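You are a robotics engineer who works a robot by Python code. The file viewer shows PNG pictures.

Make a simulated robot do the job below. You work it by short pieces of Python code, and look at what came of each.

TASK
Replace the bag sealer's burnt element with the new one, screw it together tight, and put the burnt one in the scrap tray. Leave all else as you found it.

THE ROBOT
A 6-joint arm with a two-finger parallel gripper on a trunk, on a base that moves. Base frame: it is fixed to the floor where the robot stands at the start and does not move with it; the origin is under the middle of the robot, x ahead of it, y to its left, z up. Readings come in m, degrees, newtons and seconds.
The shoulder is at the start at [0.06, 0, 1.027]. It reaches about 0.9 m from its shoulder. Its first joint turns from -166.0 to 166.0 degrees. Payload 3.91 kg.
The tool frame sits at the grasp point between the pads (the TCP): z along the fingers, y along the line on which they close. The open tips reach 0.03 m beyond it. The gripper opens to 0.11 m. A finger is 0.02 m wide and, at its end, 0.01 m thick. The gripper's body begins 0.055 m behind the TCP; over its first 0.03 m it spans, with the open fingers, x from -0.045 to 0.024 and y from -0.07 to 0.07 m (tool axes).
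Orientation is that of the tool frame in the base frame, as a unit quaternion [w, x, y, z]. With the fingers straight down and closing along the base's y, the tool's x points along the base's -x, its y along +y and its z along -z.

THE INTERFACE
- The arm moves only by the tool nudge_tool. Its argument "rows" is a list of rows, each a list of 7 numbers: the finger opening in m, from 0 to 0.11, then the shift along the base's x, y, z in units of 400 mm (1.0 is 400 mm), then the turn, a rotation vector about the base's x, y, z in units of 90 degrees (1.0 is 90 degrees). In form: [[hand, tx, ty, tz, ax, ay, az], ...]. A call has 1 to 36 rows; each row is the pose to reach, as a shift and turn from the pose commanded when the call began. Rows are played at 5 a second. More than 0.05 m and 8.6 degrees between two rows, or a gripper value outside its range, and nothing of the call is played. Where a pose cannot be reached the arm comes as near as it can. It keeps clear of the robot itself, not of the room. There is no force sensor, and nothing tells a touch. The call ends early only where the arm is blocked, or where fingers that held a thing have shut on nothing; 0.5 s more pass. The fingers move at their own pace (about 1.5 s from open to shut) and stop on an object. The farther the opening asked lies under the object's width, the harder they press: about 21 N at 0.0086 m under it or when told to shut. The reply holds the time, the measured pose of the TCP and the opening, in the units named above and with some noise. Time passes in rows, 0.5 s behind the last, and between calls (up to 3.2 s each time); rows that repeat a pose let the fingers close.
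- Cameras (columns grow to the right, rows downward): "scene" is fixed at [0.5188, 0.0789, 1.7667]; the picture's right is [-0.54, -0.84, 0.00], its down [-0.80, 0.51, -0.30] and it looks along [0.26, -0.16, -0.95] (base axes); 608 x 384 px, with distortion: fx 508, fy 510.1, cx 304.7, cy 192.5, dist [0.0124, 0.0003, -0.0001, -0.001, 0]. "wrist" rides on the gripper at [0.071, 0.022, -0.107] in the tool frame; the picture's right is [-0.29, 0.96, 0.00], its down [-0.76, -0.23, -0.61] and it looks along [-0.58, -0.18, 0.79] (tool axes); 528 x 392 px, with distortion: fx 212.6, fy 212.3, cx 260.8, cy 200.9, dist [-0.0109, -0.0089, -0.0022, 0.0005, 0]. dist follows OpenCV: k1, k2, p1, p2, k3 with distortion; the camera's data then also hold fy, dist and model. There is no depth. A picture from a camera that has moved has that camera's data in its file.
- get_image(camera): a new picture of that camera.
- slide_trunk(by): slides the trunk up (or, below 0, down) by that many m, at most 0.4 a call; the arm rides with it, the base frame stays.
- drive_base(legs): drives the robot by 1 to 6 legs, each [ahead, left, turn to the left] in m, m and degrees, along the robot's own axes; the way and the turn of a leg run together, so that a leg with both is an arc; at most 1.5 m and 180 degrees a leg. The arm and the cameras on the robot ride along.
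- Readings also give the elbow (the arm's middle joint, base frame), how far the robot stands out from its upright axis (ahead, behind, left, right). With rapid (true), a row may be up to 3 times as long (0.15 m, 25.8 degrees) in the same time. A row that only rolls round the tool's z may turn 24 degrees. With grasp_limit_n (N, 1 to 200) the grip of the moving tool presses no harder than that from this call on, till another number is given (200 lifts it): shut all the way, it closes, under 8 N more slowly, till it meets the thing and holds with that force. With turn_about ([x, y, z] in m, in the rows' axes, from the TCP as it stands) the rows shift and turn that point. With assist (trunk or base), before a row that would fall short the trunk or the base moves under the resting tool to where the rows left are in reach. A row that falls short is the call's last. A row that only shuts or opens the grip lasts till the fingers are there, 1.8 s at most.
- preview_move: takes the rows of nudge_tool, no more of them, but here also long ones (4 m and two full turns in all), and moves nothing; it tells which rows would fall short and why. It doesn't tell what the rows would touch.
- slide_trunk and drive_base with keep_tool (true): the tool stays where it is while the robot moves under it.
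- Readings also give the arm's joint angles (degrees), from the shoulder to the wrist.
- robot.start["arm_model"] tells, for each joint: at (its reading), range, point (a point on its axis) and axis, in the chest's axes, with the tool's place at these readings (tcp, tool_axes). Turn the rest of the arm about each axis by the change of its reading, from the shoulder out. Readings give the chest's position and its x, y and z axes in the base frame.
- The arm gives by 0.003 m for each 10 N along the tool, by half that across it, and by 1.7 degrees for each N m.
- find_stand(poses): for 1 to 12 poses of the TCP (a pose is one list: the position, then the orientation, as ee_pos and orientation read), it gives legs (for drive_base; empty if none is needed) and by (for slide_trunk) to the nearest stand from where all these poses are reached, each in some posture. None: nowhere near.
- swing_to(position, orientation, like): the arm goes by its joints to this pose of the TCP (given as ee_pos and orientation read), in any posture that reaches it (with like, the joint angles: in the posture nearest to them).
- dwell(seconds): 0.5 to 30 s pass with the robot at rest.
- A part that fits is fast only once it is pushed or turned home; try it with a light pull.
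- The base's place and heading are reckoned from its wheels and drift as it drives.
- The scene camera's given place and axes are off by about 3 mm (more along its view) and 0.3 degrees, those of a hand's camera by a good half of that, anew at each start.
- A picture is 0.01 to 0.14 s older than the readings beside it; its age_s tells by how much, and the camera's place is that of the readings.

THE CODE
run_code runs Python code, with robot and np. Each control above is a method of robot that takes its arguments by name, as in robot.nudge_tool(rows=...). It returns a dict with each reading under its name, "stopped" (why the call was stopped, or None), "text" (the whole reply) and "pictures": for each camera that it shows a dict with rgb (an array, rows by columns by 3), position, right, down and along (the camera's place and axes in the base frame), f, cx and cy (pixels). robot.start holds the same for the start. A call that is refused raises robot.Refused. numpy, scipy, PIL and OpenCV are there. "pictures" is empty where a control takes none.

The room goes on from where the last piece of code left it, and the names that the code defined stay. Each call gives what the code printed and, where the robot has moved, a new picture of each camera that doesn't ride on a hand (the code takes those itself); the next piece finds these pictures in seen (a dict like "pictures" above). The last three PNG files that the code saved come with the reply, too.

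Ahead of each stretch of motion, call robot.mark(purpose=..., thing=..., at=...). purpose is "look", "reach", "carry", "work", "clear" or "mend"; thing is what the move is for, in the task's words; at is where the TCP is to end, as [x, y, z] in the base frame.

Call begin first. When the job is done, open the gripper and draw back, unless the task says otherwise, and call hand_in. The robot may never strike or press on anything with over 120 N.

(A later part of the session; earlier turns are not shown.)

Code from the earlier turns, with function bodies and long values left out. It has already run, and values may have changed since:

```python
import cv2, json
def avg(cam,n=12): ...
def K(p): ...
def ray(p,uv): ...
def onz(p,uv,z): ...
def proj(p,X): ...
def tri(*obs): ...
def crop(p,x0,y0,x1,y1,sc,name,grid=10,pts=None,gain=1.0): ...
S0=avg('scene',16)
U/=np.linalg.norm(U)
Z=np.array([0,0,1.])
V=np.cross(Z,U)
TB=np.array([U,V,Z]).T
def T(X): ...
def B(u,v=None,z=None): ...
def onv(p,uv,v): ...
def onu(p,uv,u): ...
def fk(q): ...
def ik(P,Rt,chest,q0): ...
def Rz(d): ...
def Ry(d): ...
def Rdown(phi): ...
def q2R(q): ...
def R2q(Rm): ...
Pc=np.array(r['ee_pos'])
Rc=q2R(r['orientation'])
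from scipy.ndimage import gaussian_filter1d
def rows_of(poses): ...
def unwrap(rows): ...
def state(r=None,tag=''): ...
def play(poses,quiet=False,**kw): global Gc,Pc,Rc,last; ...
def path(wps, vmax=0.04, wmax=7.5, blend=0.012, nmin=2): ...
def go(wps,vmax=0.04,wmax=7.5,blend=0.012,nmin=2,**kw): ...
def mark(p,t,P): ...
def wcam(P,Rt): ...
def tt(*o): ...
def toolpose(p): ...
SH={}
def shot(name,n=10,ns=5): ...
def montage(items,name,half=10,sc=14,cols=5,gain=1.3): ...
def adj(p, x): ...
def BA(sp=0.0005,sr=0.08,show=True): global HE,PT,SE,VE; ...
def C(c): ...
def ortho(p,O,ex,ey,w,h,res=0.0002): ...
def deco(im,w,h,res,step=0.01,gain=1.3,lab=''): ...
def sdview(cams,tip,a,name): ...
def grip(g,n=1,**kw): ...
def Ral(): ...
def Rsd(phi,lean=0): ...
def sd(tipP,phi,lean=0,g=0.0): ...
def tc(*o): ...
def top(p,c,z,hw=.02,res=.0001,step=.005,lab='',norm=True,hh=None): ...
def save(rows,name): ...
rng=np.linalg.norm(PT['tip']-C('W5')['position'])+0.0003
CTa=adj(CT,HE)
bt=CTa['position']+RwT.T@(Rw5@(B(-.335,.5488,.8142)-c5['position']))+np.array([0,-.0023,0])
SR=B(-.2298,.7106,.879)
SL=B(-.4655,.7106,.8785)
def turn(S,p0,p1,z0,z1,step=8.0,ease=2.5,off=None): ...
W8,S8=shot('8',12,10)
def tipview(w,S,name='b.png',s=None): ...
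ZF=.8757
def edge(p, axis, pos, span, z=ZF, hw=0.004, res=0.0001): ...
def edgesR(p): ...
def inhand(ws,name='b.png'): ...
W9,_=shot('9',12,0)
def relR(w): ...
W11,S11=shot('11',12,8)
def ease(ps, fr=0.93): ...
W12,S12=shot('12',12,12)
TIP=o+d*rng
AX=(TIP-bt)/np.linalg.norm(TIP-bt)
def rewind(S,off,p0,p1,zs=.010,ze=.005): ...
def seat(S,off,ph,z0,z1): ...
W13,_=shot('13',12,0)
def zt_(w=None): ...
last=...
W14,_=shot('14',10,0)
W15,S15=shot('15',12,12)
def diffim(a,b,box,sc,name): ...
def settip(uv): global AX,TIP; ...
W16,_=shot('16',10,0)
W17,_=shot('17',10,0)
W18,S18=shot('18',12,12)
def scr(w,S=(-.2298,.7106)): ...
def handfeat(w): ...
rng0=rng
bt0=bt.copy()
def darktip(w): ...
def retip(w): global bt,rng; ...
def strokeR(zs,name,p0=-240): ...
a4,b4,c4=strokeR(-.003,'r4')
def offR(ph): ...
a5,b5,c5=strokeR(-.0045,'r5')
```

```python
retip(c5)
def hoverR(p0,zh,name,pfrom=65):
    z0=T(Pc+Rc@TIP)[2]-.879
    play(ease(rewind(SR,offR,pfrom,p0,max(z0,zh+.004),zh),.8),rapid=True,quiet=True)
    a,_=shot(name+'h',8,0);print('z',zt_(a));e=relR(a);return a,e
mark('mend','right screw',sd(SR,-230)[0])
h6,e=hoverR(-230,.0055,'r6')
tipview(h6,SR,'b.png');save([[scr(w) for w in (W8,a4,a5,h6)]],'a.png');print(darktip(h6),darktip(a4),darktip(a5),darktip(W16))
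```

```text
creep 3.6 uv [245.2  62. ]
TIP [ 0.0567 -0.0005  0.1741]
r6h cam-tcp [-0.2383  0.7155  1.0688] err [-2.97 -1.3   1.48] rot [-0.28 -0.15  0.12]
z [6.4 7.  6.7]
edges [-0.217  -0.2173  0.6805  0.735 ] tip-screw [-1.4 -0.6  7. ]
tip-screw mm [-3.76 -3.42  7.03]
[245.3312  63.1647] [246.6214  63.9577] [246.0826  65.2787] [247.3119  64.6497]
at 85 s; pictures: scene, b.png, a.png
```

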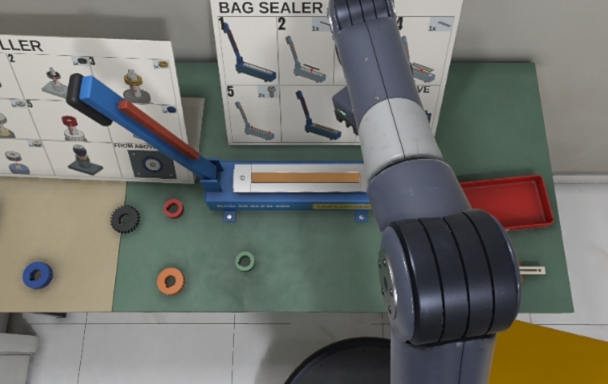

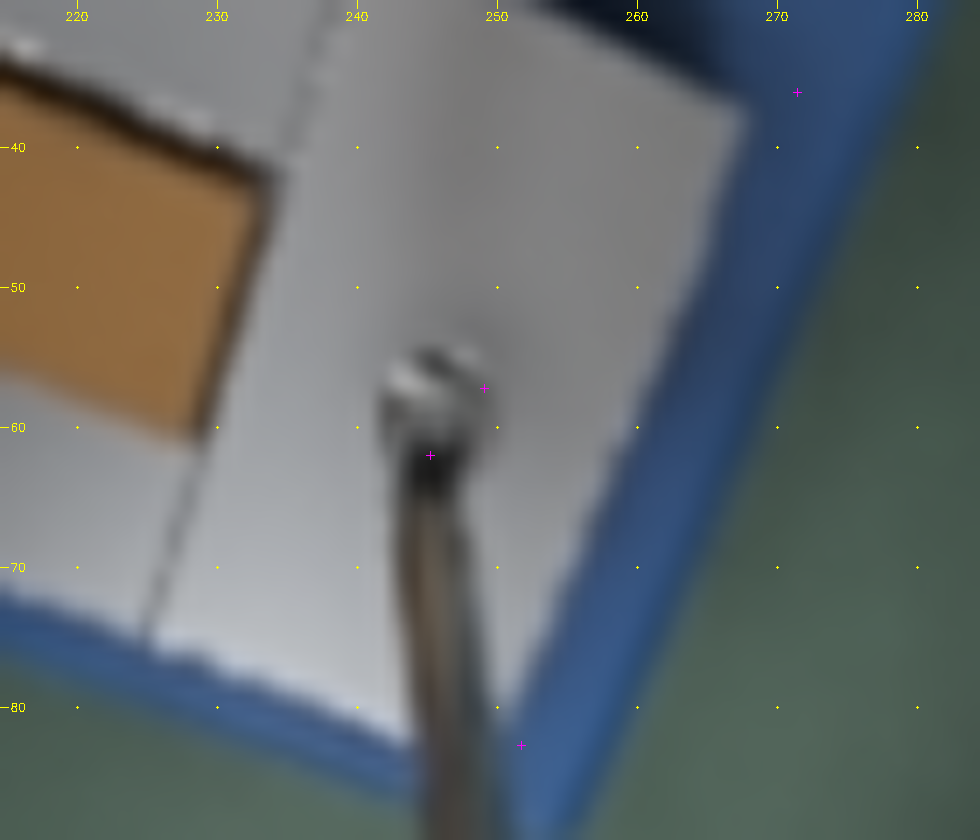

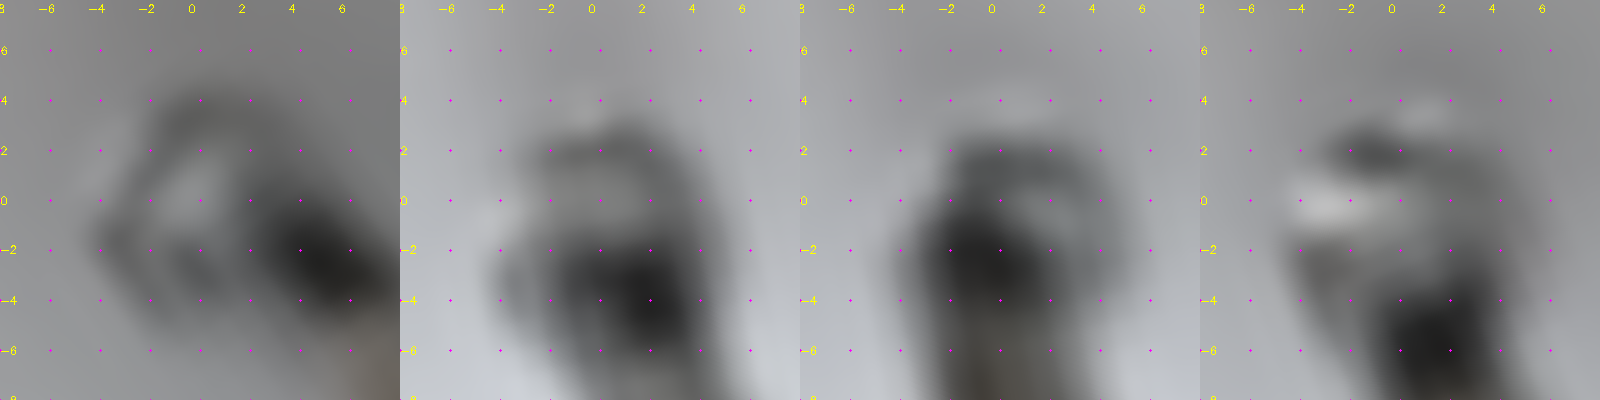

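```python
def tipc(): return Pc+Rc@TIP
def seat_at(d,z,ph):
    t0=tipc();t1=t0+d;t1[2]=.879+z
    return play([sd(t0+(t1-t0)*np.array([a,a,b]),ph) for a,b in((.8,.2),(1,.55),(1,.9),(1,1))],quiet=True)
def lift(z,ph):
    t0=tipc();t0[2]=.879+z;return play(ease(path([sd(t0,ph)],vmax=.008)),quiet=True)
mark('work','right screw',sd(SR,65)[0])
seat_at(B(.0007,.0002,0),-.003,-230)
a6,_=shot('r6a',8,0);z=zt_(a6);print('z',z);relR(a6);tipview(a6,SR,'c.png')
if z.mean()<1.8:
    play(turn(SR,-230,65,-.003,-.0025,step=9.2,off=offR),rapid=True,quiet=True)
    b6,_=shot('r6b',8,0);print('z',zt_(b6))
    lift(.014,65);c6,sc=shot('r6c',12,8);print('z',zt_(c6));relR(c6);print(edgesR(C(sc)))
    tipview(c6,SR,'b.png')
    save([[scr(w) for w in (W12,W18,c4,c6)],[scr(w) for w in (W9,W16,a4,a6)],[scr(w) for w in (W11,W17,b4,b6)]],'a.png');print(handfeat(c6))
```

```text
r6a cam-tcp [-0.2344  0.7151  1.0631] err [ 0.29 -1.95  4.2 ] rot [-0.33 -0.2   0.16]
z [-0.3  1.3  0.5]
edges [-0.2176 -0.2153  0.6805  0.7353] tip-screw [ 2.  -1.4  1.3]
tip-screw mm [ 0.34 -4.04  1.27]
r6b cam-tcp [-0.2267  0.7171  1.0627] err [0.19 1.07 3.35] rot [-0.49 -0.14  0.07]
z [0.2 0.9 0.1]
r6c cam-tcp [-0.2259  0.7168  1.0766] err [0.93 0.8  0.72] rot [ 0.19 -0.07 -0.09]
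z [16.  14.7 15.8]
edges [-0.217  -0.2169  0.6831  0.7372] tip-screw [ 1.3  0.2 14.7]
[-0.2144 -0.2181  0.6835  0.7392]
tip-screw mm [-0.86 -0.18 14.69]
[-176.6   -6.5 -169.7 -106.5  -82.    -2.3]
at 95 s; pictures: scene, c.png, b.png, a.png
```

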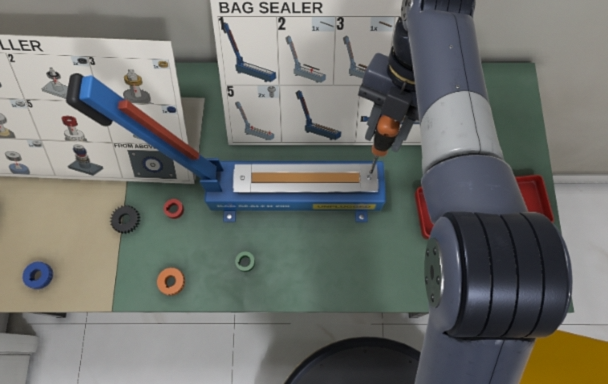

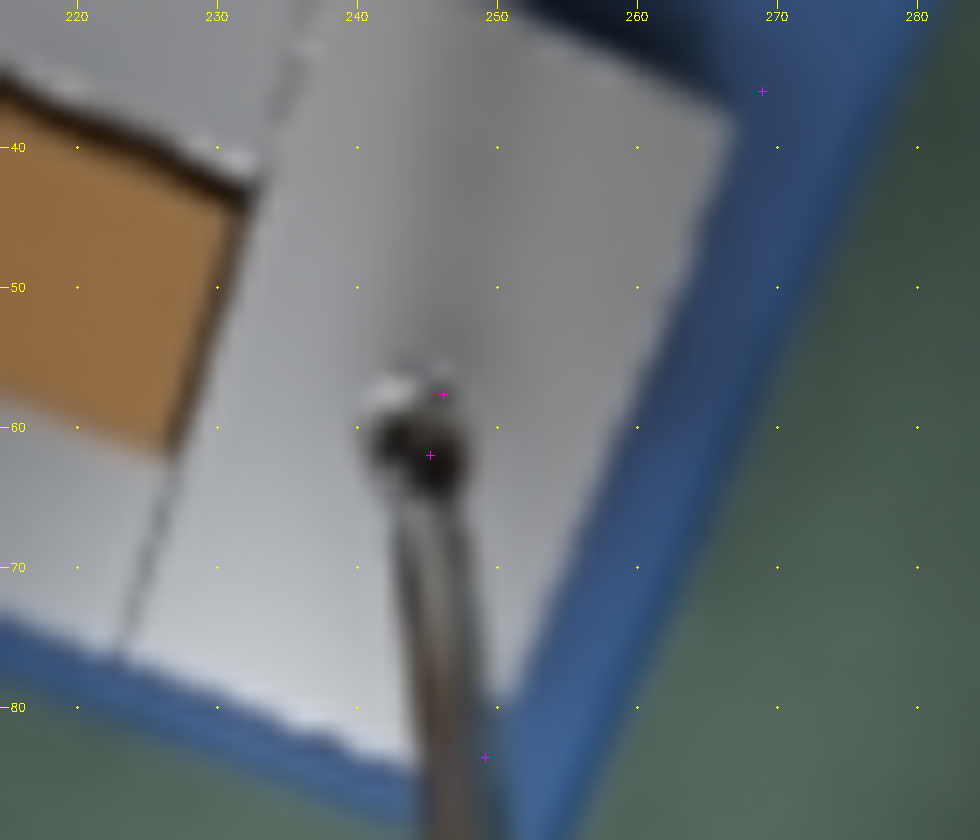

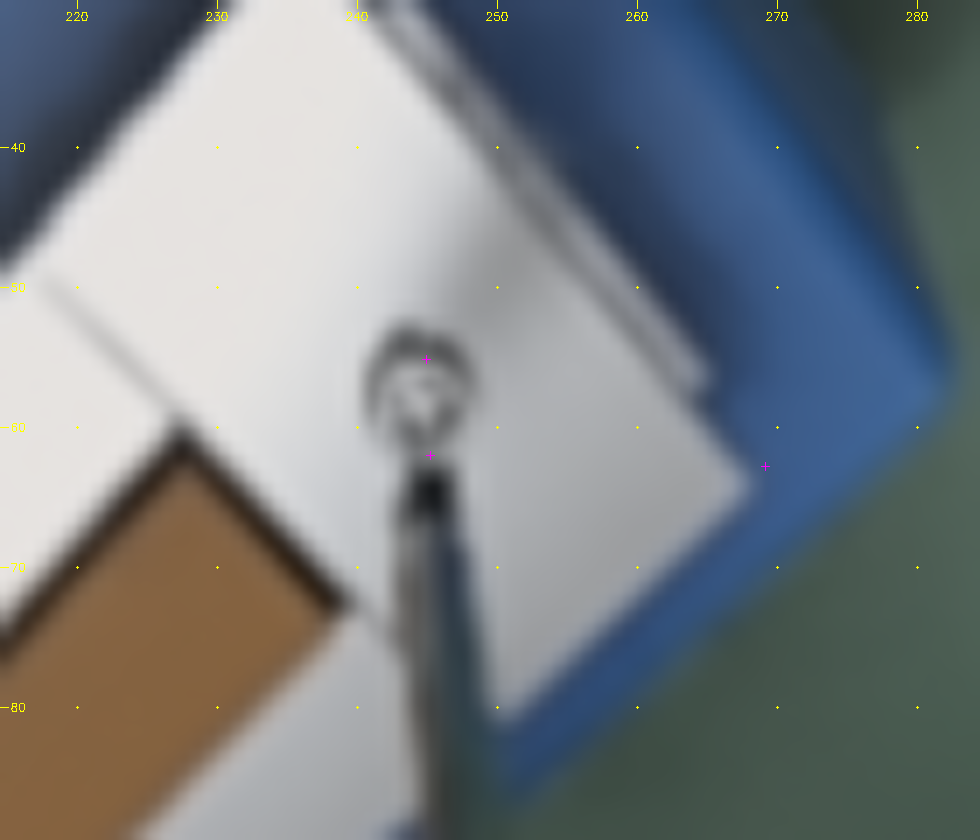

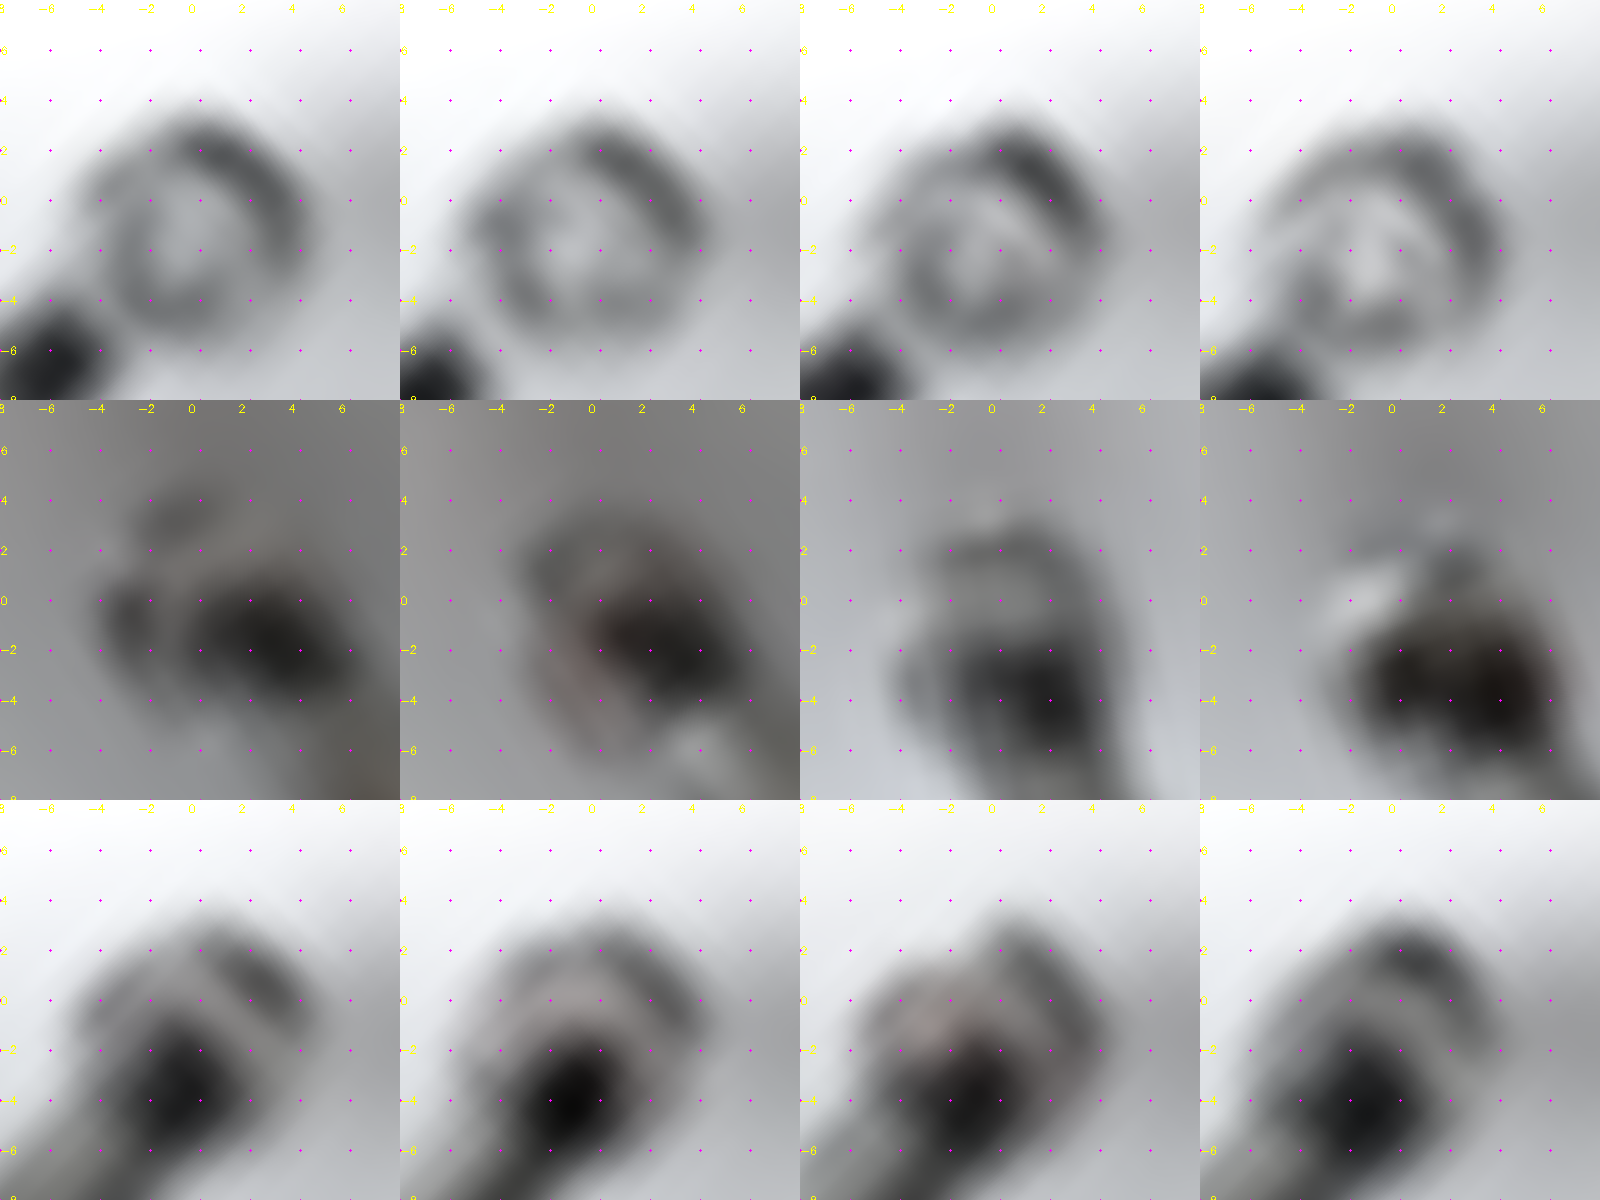

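```python
T0=np.array([0.0546,0.003,0.1709]);A0=np.array([0.3494,0.0225,0.9367]);A0/=np.linalg.norm(A0)
cam=CTa['position'];E0=(cam-T0)-A0*((cam-T0)@A0);ce=np.linalg.norm(E0);E0/=ce;cs=(cam-T0)@A0;print(cs,ce)
def app(s_,e_): return cs+(s_-cs)*ce/(ce-e_)
FE=[(-.190,.0155),(-.185,.0165),(-.126,.013),(-.1035,.012),(0,0)]
print([round(app(*f)*1000,1) for f in FE])
J=np.array([[(app(s_+1e-4,e_)-app(s_,e_))/1e-4,(app(s_,e_+1e-4)-app(s_,e_))/1e-4,(app(s_-1e-4*e_/.165,e_+1e-4*(s_+.165)/.165)-app(s_,e_))/1e-4] for s_,e_ in FE]);print(J)
def tipapp(w):
    o,d=ray(CTa,darktip(w));t=-ce/(d@E0);return (cs+t*(d@A0))*1000
f0=None
for n,w in [('12',W12),('15',W15),('18',W18),('c4',c4),('c5',c5),('c6',c6)]:
    h=handfeat(w);f=np.array([h[0],h[2],h[3],h[4],tipapp(w)])
    if f0 is None: f0=f
    Wt=np.diag([3,3,1,1,1.]);x=np.linalg.lstsq(Wt@J,Wt@(f-f0),rcond=None)[0];print(n,(f-f0).round(1),'ds,dx,dtip',x.round(2))
def headc(w):
    c=C(w);e=edgesR(c);im=ortho(c,B(e[:2].mean()+.2148-.2298,e[2:].mean(),ZF),U,V,(-.01,.01),(-.01,.01),.0001).mean(2)
    gx,gy=np.meshgrid(np.arange(200)*.1-10,10-np.arange(200)*.1);r=np.hypot(gx+.5,gy+1.6)
    tipm=((gx+gy)/-1.414>6.3)
    m=(r>6.5)&(r<8)&~((gx<0)&(gy<-1));A=np.c_[np.ones(m.sum()),gx[m],gy[m]];k=np.linalg.lstsq(A,im[m],rcond=None)[0]
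    d=np.clip(1-im/(k[0]+k[1]*gx+k[2]*gy),0,1)*(r<6.5)*~tipm
    mm=d>0.12
    from scipy.ndimage import binary_fill_holes
    mm=binary_fill_holes(mm);return np.array([gx[mm].mean(),gy[mm].mean(),mm.sum()*.01,(gx*d).sum()/d.sum(),(gy*d).sum()/d.sum()]).round(2)
for w in (W12,W15,W18,c4,c5,c6): print(headc(w))
save([[top(C(c),(-.2298,.7106),ZF,.015,.0001,step=.005) for c in (S0,S12,S18,SH['r4c']['s'],SH['r6c']['s'])]],'a.png')
crop(c6,0,80,40,125,25,'b.png',grid=0,gain=1.4)
```

```text
-0.25338344204662194 0.11501901359235178
[np.float64(-180.1), np.float64(-173.5), np.float64(-109.8), np.float64(-86.0), np.float64(0.0)]
[[ 1.1557  0.7368 -0.2201]
 [ 1.1675  0.8112 -0.2149]
 [ 1.1274  1.4091  0.244 ]
 [ 1.1165  1.626   0.5244]
 [ 1.      2.2049  2.2049]]
12 [0. 0. 0. 0. 0.] ds,dx,dtip [0. 0. 0.]
15 [0.8 0.9 0.7 0.7 0.3] ds,dx,dtip [ 0.62  0.09 -0.27]
18 [1.4 1.6 1.9 2.  1.1] ds,dx,dtip [ 0.1   1.5  -1.03]
c4 [2.5 2.8 2.7 2.7 0.3] ds,dx,dtip [ 0.68  1.83 -2.02]
c5 [3.  3.3 4.1 4.5 4.5] ds,dx,dtip [ 1.1   2.23 -0.68]
c6 [4.1 4.4 5.  5.  3.2] ds,dx,dtip [ 1.52  2.68 -1.9 ]
[-0.29 -1.53 86.99 -0.25 -1.41]
[-0.2  -1.67 86.52 -0.46 -1.88]
[-0.41 -1.58 84.39 -0.41 -1.43]
[-0.27 -1.76 85.45 -0.23 -1.65]
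[-0.44 -1.81 86.56 -0.56 -1.91]
[-0.5  -1.77 83.15 -0.27 -1.69]
at 95 s; pictures: a.png, b.png
```

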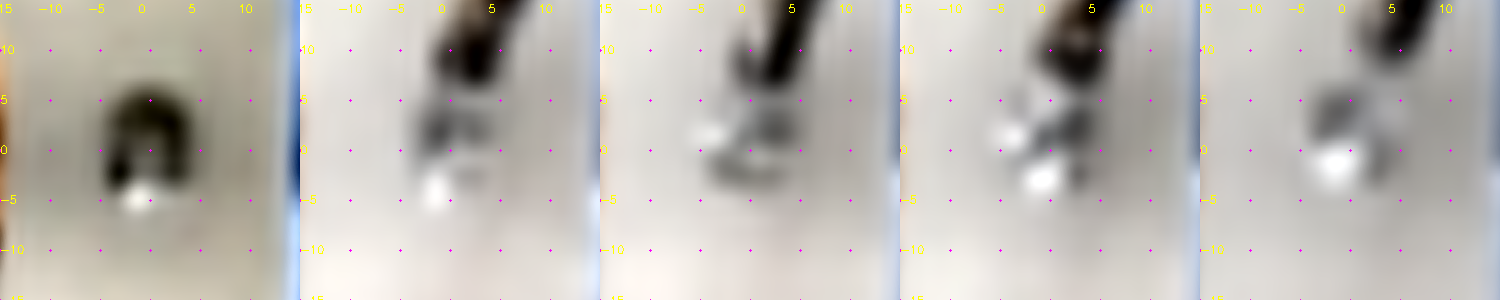

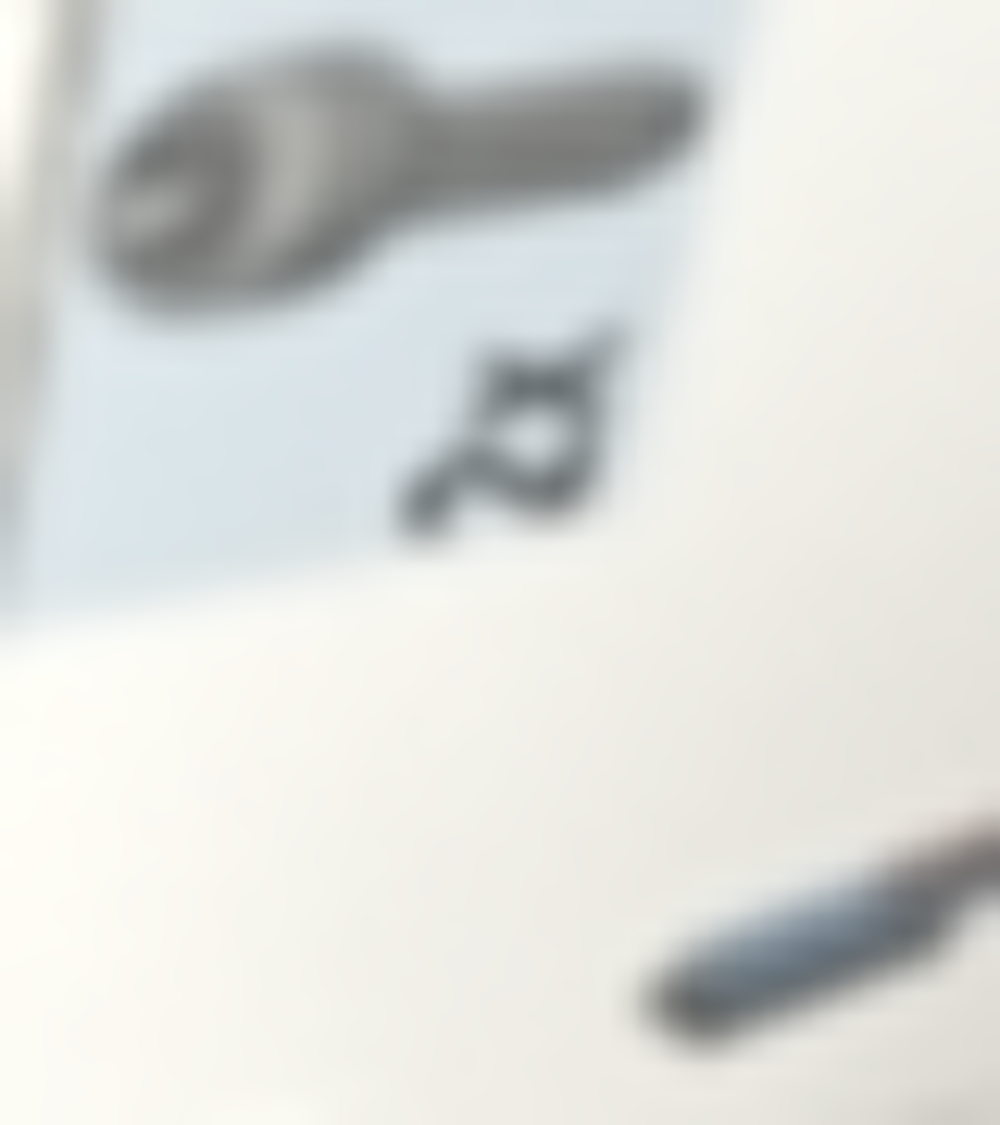

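```python
def retip(w):
    global rng,bt
    cr=(handfeat(w)[2]+175.1)/1.2/1000
    rng=rng0+cr*.72;bt=bt0+A0*cr*.78+E0*cr*.35
    uv=darktip(w)+np.array([-.25,-2.4]);old=TIP.copy();o,d=ray(CTa,uv)
    globals().update(TIP=o+d*rng);globals().update(AX=(TIP-bt)/np.linalg.norm(TIP-bt));print('creep',round(cr*1000,1),'uv',uv.round(1),'TIP',TIP)
def edgesR2(p): return np.array([edge(p,0,-.216,(.715,.733))]*2+[edge(p,1,.6825,(-.262,-.24)),edge(p,1,.7365,(-.262,-.24))])
def relR2(w,tip=None):
    e=edgesR2(C(w));P,Rt=toolpose(w);tp=T(P+Rt@(TIP if tip is None else tip)-SR)
    sh=np.array([e[0]+.2148,e[2:].mean()-.7105,0]);print('  shift',(sh*1000).round(1),'tip-screw',((tp-sh)*1000).round(1));return tp-sh
def tipfrom(w,dv=-1.3):
    o,d=ray(CTa,darktip(w)+np.array([-.15,dv]));return o+d*(rng0+(handfeat(w)[2]+175.1)/1200*.72)
for w in (W9,W13,W16,a4,a5,h6,a6): relR2(w,tipfrom(w))
def blob(w):
    c=C(w);e=edgesR(c);X=T(onz(c,darktip(w),ZF));return ((X[:2]-[e[:2].mean()+.2148-.2298,e[2:].mean()])*1000).round(2)
print([blob(w) for w in (W11,W14,W17,b4,b6)])
def rewind2(S,off,p0,p1,zs,zh):
    ps=turn(S,p0,p1,zs,zs,step=23,ease=3,off=off);n=len(ps)
    out=ps[:-2]
    for (P,Rm,g),a in zip(ps[-2:],(.15,.45)): out.append((P+Z*(zh-zs)*a,Rm,g))
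    return out+[sd(S+off(p1)+Z*(zs+(zh-zs)*a),p1) for a in (.8,1)]
retip(c6)
z0=T(tipc())[2]-.879
play(rewind2(SR,offR,65,-235,z0,.006),rapid=True,quiet=True)
h7,_=shot('r7h',8,0);print(zt_(h7));relR2(h7);relR2(h7,tipfrom(h7));tipview(h7,SR,'b.png')
```

```text
shift [-0.5 -2.   0. ] tip-screw [ 0.5  0.2 -0.9]
  shift [-1.  -1.1  0. ] tip-screw [-0.1 -0.3  0.3]
  shift [-1.2 -0.8  0. ] tip-screw [ 0.3 -0.4 -0.9]
  shift [-1.1 -0.9  0. ] tip-screw [-0.2 -1.1 -0.2]
  shift [-0.2 -2.2  0. ] tip-screw [-2.8  1.5  4. ]
  shift [-1.9 -3.   0. ] tip-screw [-2.  -0.2  7.5]
  shift [-0.1 -2.9  0. ] tip-screw [-0.3 -0.5  1.4]
[array([-0.75, -3.84]), array([-0.71, -3.77]), array([-1.02, -4.1 ]), array([-1.24, -4.22]), array([-1.42, -4.41])]
creep 4.5 uv [245.2  62.6] TIP [ 0.0562 -0.0006  0.1739]
r7h cam-tcp [-0.2357  0.7165  1.069 ] err [-1.39  0.51  1.38] rot [-0.22 -0.1   0.23]
[7.  7.4 8. ]
  shift [-0.5 -1.4  0. ] tip-screw [-1.9  0.1  7.4]
  shift [-0.5 -1.4  0. ] tip-screw [-1.9  0.1  7.2]
tip-screw mm [-2.44 -1.29  7.41]
at 99 s; pictures: scene, b.png
```

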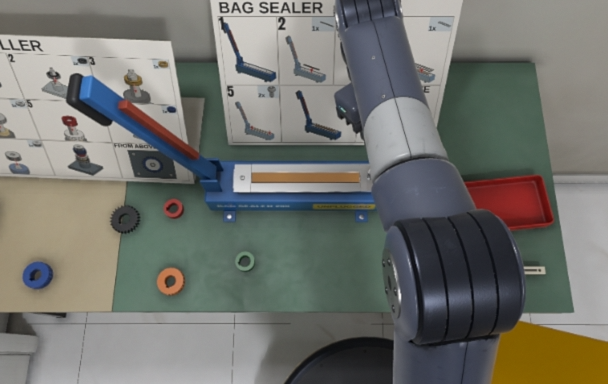

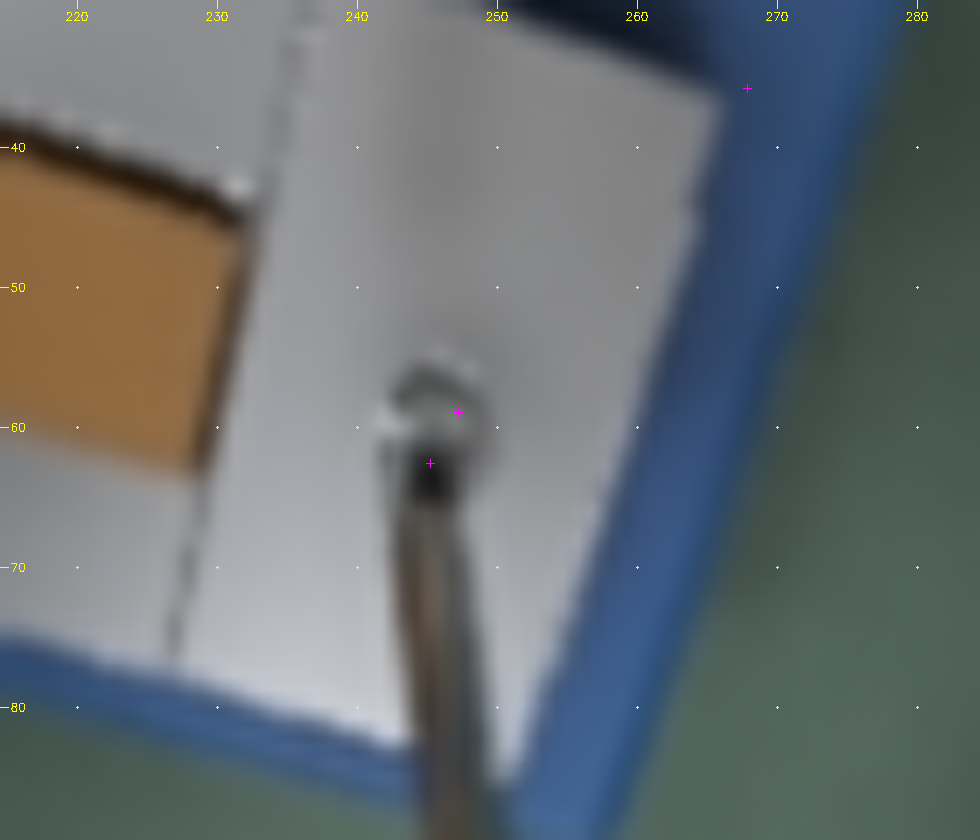

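```python
TG=np.array([-.0007,-.0005])
HR=[]
def finishR(h,name,zs,p0=-235):
    e=relR2(h,tipfrom(h));d=TG-e[:2];assert np.linalg.norm(d)<.004
    seat_at(B(d[0],d[1],0),zs,p0)
    a,_=shot(name+'a',6,0);z=zt_(a);print('seated z',z);relR2(a,tipfrom(a));tipview(a,SR,'c.png')
    assert z.mean()<zs*1000+5.2,'not seated'
    play(ease(turn(SR,p0,65,zs,zs+.0005,step=9.4,off=offR),.8),rapid=True,quiet=True)
    b,_=shot(name+'b',10,0);print('end z',zt_(b),'blob',blob(b))
    lift(zs+.017,65);c,sc=shot(name+'c',10,6);print(edgesR(C(sc)),headc(c));HR.append((a,b,c));return a,b,c
def offR(ph): return B(np.interp(ph,[-240,-215,-115,-35,60],[-.0005,-.0005,0,-.0012,-.002]),np.interp(ph,[-240,-215,-115,-35,60],[-.0016,-.0016,-.001,0,-.0016]),0)
a7,b7,c7=finishR(h7,'r7',-.0025)
tipview(c7,SR,'b.png');save([[scr(w) for w in (W12,c4,c6,c7)],[scr(w) for w in (W11,b4,b6,b7)]],'a.png');print(handfeat(c7))
```

```text
shift [-0.5 -1.4  0. ] tip-screw [-1.9  0.1  7.2]
r7a cam-tcp [-0.2342  0.714   1.0628] err [-1.09 -1.37  3.71] rot [-0.3  -0.22  0.24]
seated z [1.9 1.3 1.9]
  shift [-1.2 -2.8  0. ] tip-screw [ 0.2 -0.6  0.7]
tip-screw mm [-0.59 -4.03  1.26]
r7b cam-tcp [-0.2288  0.7145  1.063 ] err [-1.08 -0.4   3.4 ] rot [-0.07 -0.31  0.26]
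end z [1.5 1.4 1.4] blob [-1.59 -3.97]
r7c cam-tcp [-0.2284  0.7153  1.0775] err [-0.71  0.32  1.33] rot [ 0.27 -0.1   0.1 ]
[-0.2144 -0.2184  0.6835  0.7393] [-0.78 -1.54 84.53 -0.59 -1.42]
tip-screw mm [-2.38 -0.42 15.8 ]
[-175.8   -6.6 -168.9 -105.7  -81.2   -2.3]
at 109 s; pictures: scene, c.png, b.png, a.png
```

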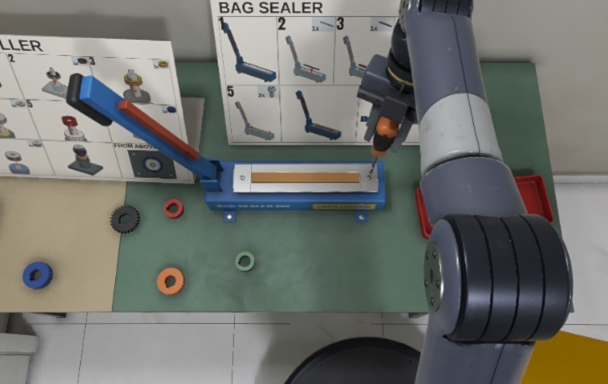

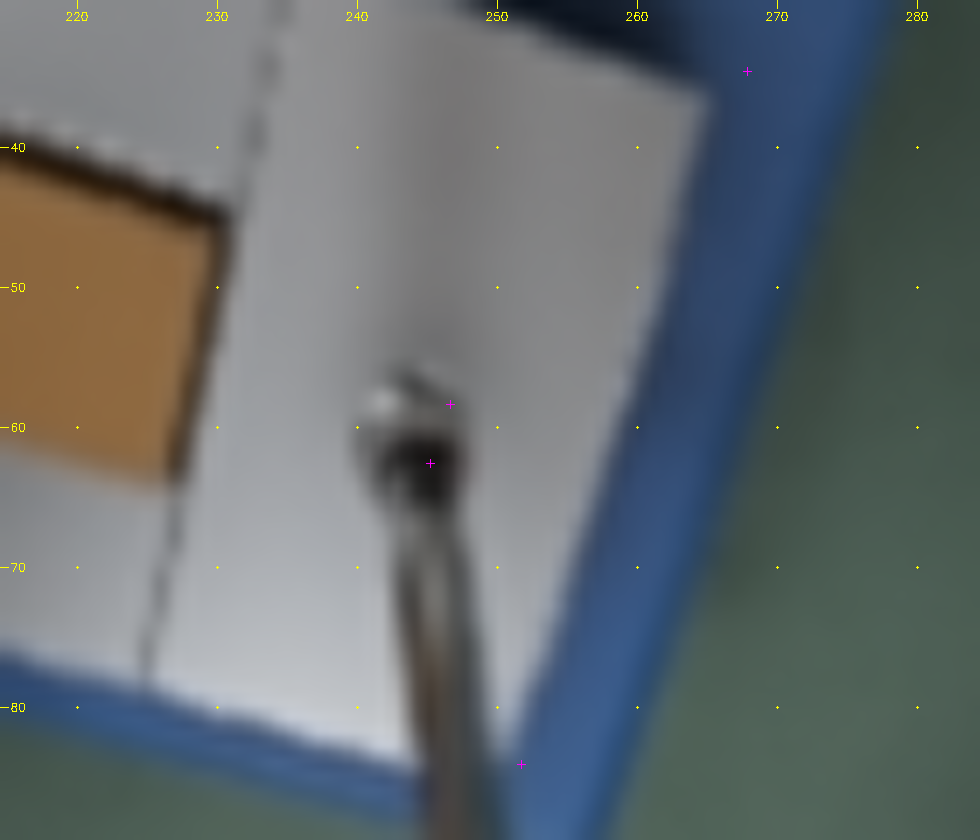

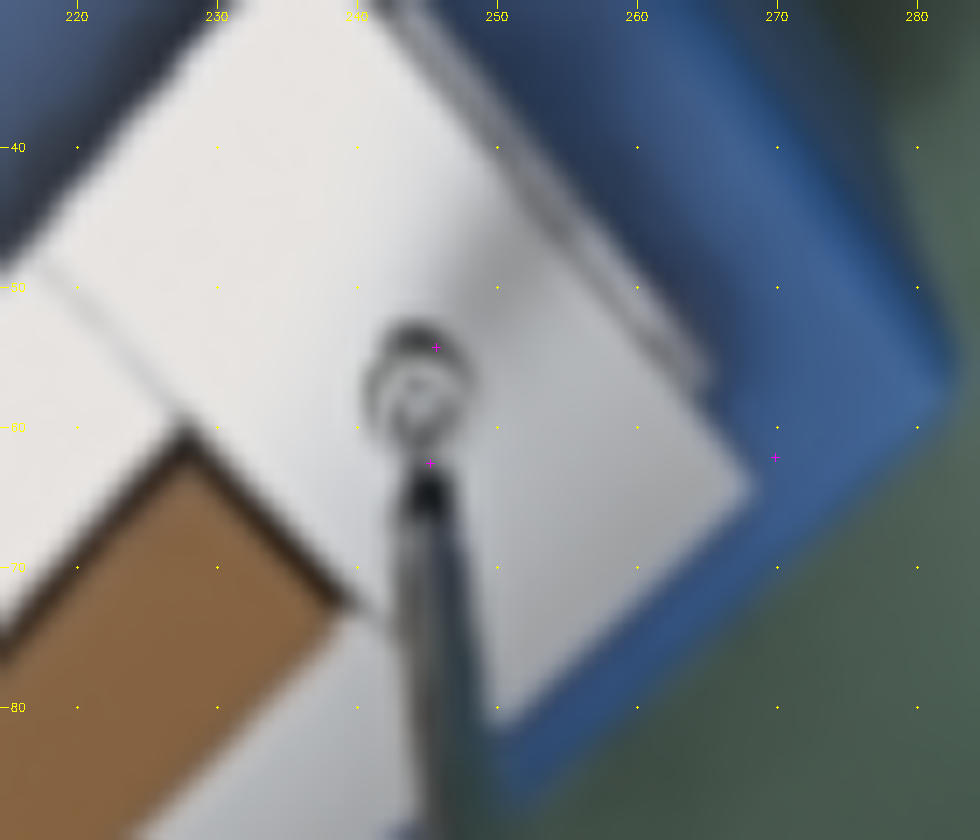

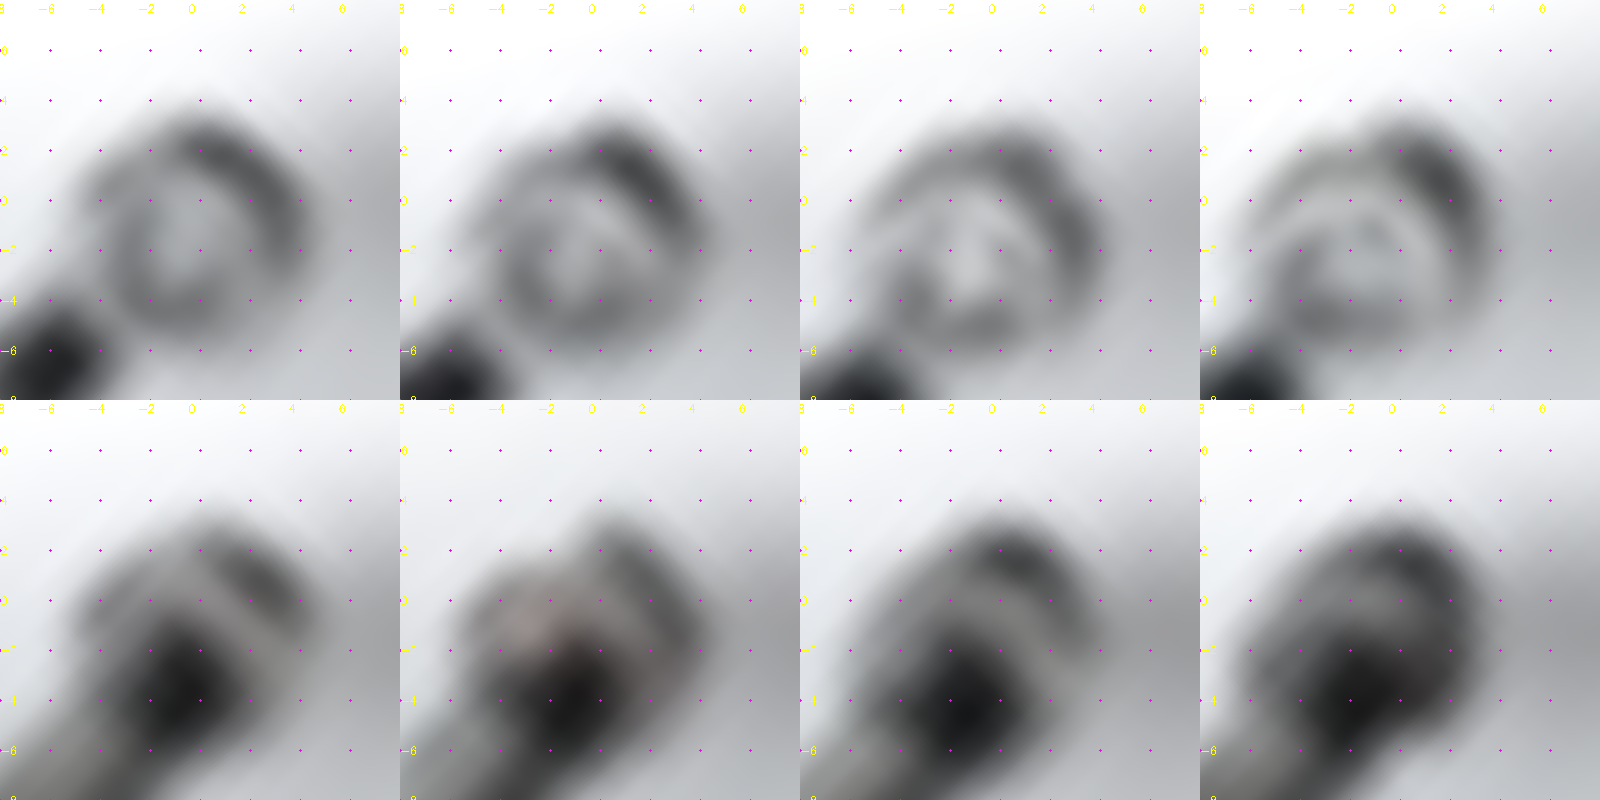

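```python
def cycleR(name,zs,c):
    retip(c);z0=T(tipc())[2]-.879
    play(rewind2(SR,offR,65,-235,z0,zs+.0085),rapid=True,quiet=True)
    h,_=shot(name+'h',8,0);return finishR(h,name,zs)
TG=np.array([-.001,-.0003])
a8,b8,c8=cycleR('r8',-.0015,c7)
tipview(c8,SR,'b.png');save([[scr(w) for w in (c4,c6,c7,c8)],[scr(w) for w in (b4,b6,b7,b8)]],'a.png');print(handfeat(c8))
```

```text
creep 5.2 uv [245.   62.6] TIP [ 0.0561 -0.0009  0.1744]
r8h cam-tcp [-0.2335  0.7158  1.0704] err [-0.22  0.49  1.33] rot [ 0.21  0.1  -0.13]
  shift [-0.8 -0.9  0. ] tip-screw [-0.6  0.5  8.1]
r8a cam-tcp [-0.2333  0.7138  1.0637] err [ 0.41 -0.68  3.1 ] rot [-0.08 -0.28 -0.09]
seated z [2.5 1.6 2.1]
  shift [ 0.1 -2.1  0. ] tip-screw [ 0.2 -0.2  1. ]
tip-screw mm [ 0.36 -3.39  1.62]
r8b cam-tcp [-0.2291  0.7149  1.0623] err [-1.3   0.07  1.24] rot [-0.23 -0.22 -0.19]
end z [0.  0.3 1.4] blob [-0.94 -3.05]
r8c cam-tcp [-0.2287  0.7158  1.0789] err [-0.86  0.98  1.35] rot [-0.05 -0.17 -0.37]
[-0.2144 -0.218   0.6835  0.7391] [-0.84 -1.57 83.65 -0.73 -1.7 ]
tip-screw mm [-2.36 -0.77 16.84]
[-175.1   -6.8 -169.5 -104.7  -80.5   -2.3]
at 122 s; pictures: scene, c.png, b.png, a.png
```

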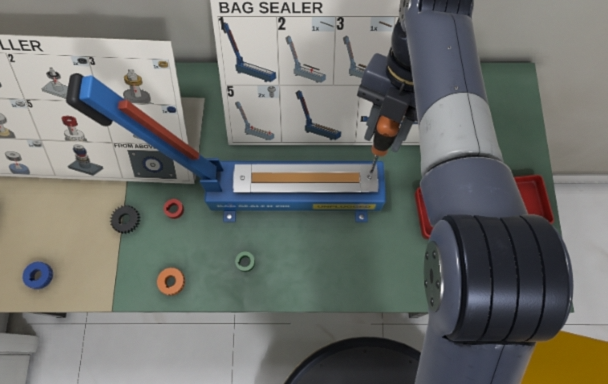

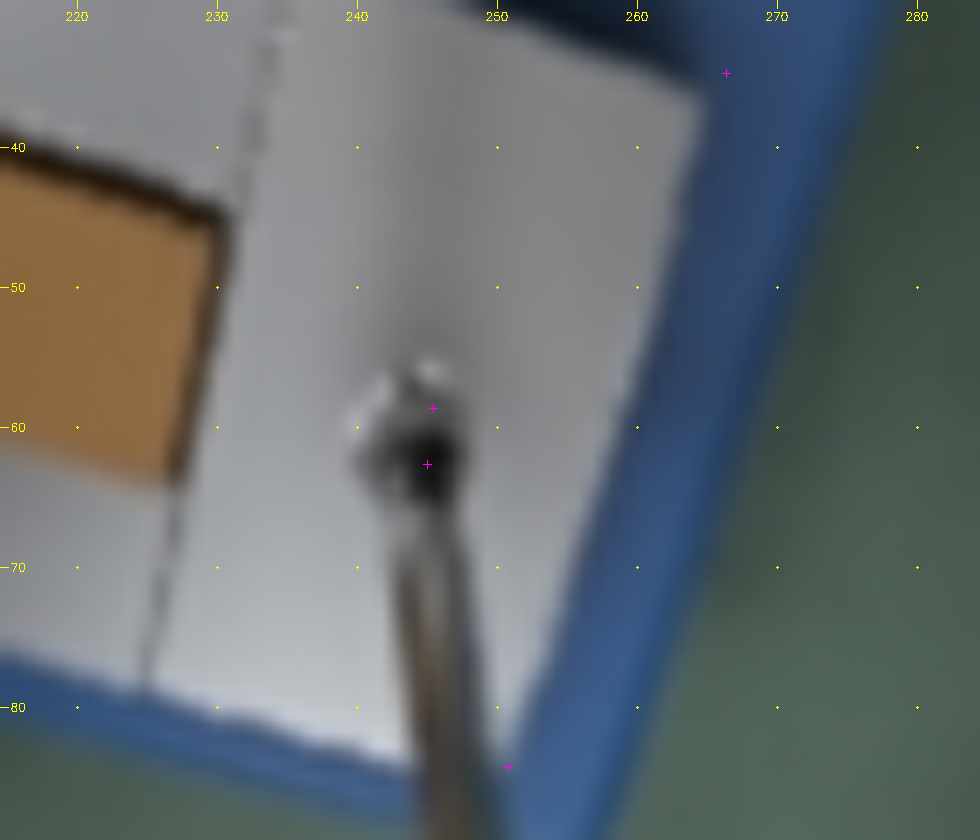

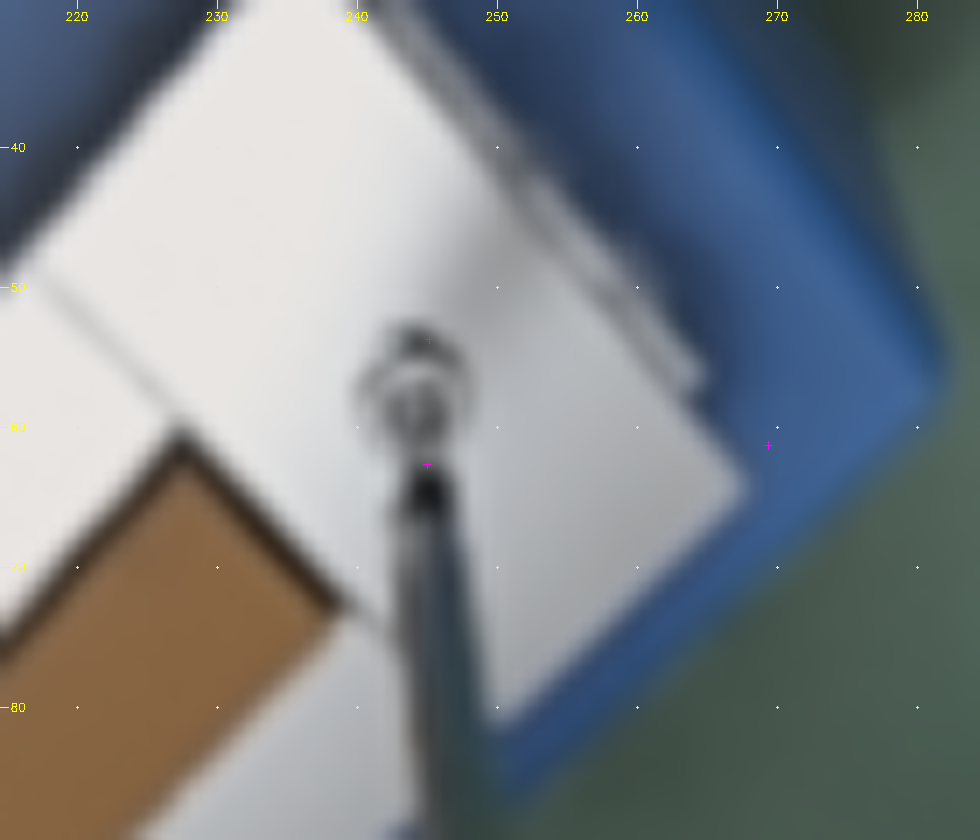

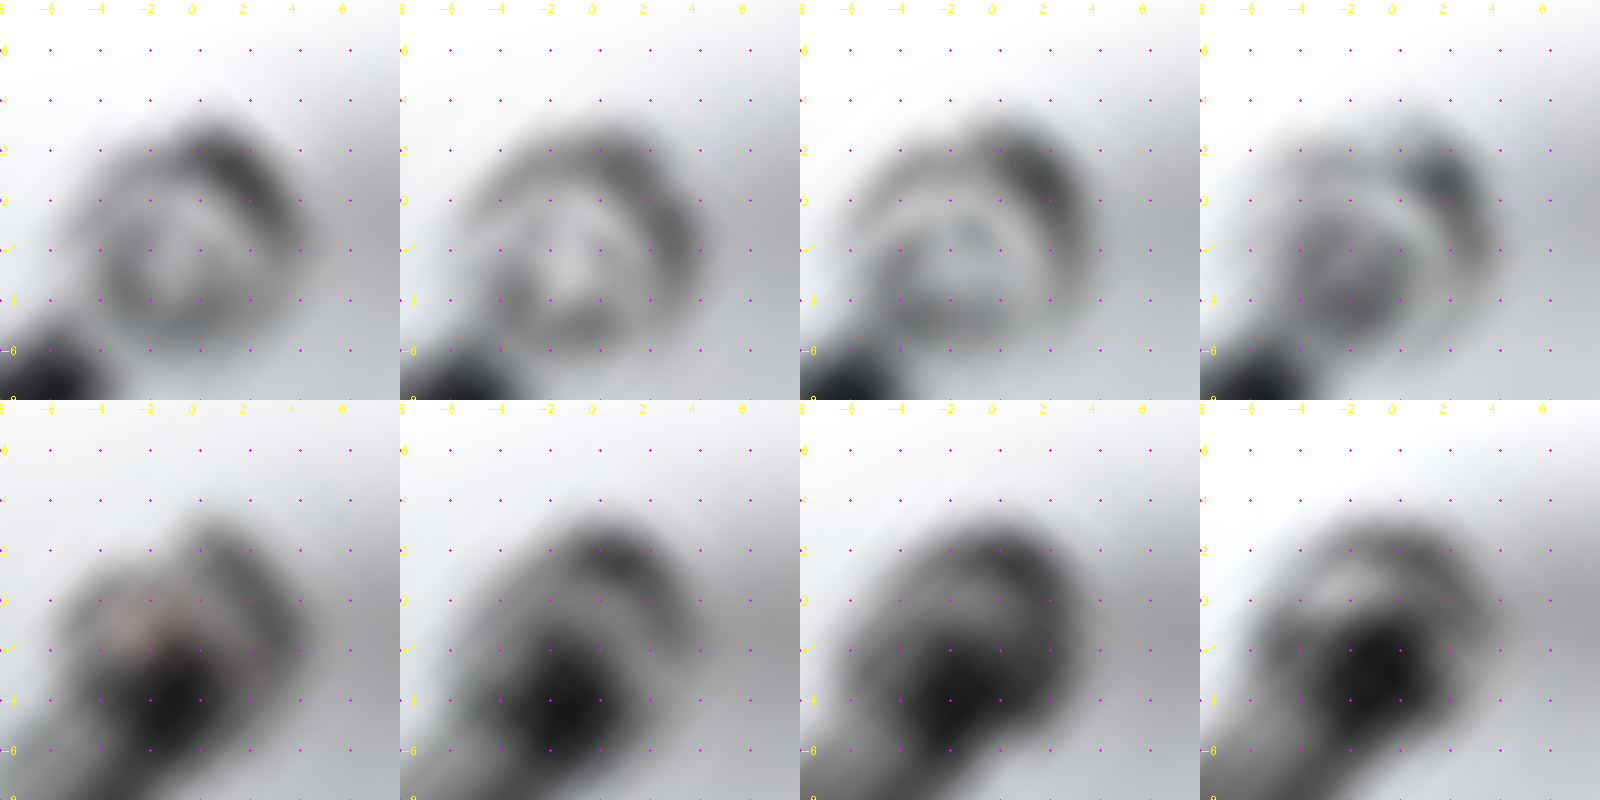

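```python
cS=C('S')
print([onv(cS,uv,v) for uv,v in [((89,98),.698),((92,77),.723),((127,105),.7106),((198,156),.7106),((216,172),.7106)]])
def boxpts(lo,hi,n=7): return np.array(np.meshgrid(*[np.linspace(a,b,n) for a,b in zip(lo,hi)])).reshape(3,-1).T
HP=np.r_[boxpts((-.045,-.07,-.085),(.024,.07,-.055)),boxpts((-.045,-.065,-.125),(.035,.065,-.085)),boxpts((.048,-.003,-.135),(.098,.047,-.085)),boxpts((-.045,-.045,-.25),(.045,.045,-.125)),boxpts((-.012,-.04,-.055),(.012,.04,.03))]
lv=np.array([[-.524-.32*(z-.981)-(0 if z<1.168 else .01)-d,.7106+dv,z] for z in np.linspace(.9,1.22,33) for dv in(-.015,0,.015) for d in (0,.015,.035)])
from scipy.spatial import cKDTree
kd=cKDTree(lv)
q=np.array(last['joint angles']);chest=np.array(last['chest position'])
for ph in range(110,-200,-15):
    P,Rm,_=sd(SL,ph);X=(P+HP@Rm.T)@TB;q,e=ik(P,Rm,chest,q)
    print(ph,round(kd.query(X)[0].min(),3),q.round(0),round(e,3))
save([[top(C(SH[k]['s']),(-.2298,.7106),ZF,.015,.0001,step=.005) for k in ('r4c','r6c','r7c','r8c')]],'a.png')
```

```text
[array([-0.6141,  0.698 ,  1.204 ]), array([-0.6108,  0.723 ,  1.2111]), array([-0.583 ,  0.7106,  1.1616]), array([-0.5256,  0.7106,  0.9821]), array([-0.5087,  0.7106,  0.9051])]
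110 0.018 [   6.   61.    0.   29.    3.  109. -173.] 0.0
95 0.029 [   7.   60.    0.   32.    7.  107. -159.] 0.0
80 0.034 [   9.   58.    0.   36.   11.  103. -146.] 0.0
65 0.034 [  10.   55.    0.   41.   15.   98. -133.] 0.0
50 0.036 [  11.   52.    0.   47.   17.   91. -120.] 0.0
35 0.042 [  12.   49.    0.   53.   19.   84. -108.] 0.0
20 0.05 [ 12.  45.   0.  58.  21.  77. -95.] 0.0
5 0.058 [ 12.  42.   0.  64.  21.  70. -81.] 0.0
-10 0.056 [ 11.  40.   0.  68.  19.  63. -66.] 0.0
-25 0.047 [ 10.  37.   0.  72.  16.  56. -49.] 0.0
-40 0.038 [  8.  36.   0.  75.  11.  52. -31.] 0.0
-55 0.033 [  5.  35.   0.  76.   3.  49. -10.] 0.0
-70 0.031 [ 3. 35.  0. 76. -4. 49. 12.] 0.0
-85 0.031 [  1.  36.   0.  74. -11.  52.  32.] 0.0
-100 0.024 [ -1.  38.   0.  71. -16.  57.  51.] 0.0
-115 0.013 [ -2.  40.   0.  68. -19.  63.  67.] 0.0
-130 0.012 [ -3.  43.   0.  63. -21.  70.  82.] 0.0
-145 0.004 [ -3.  46.   0.  57. -20.  78.  95.] 0.0
-160 0.002 [ -3.  49.   0.  51. -19.  85. 108.] 0.0
-175 0.003 [ -2.  53.   0.  45. -17.  92. 121.] 0.0
-190 0.004 [ -1.  56.   0.  40. -14.  98. 133.] 0.0
at 122 s; pictures: a.png
```

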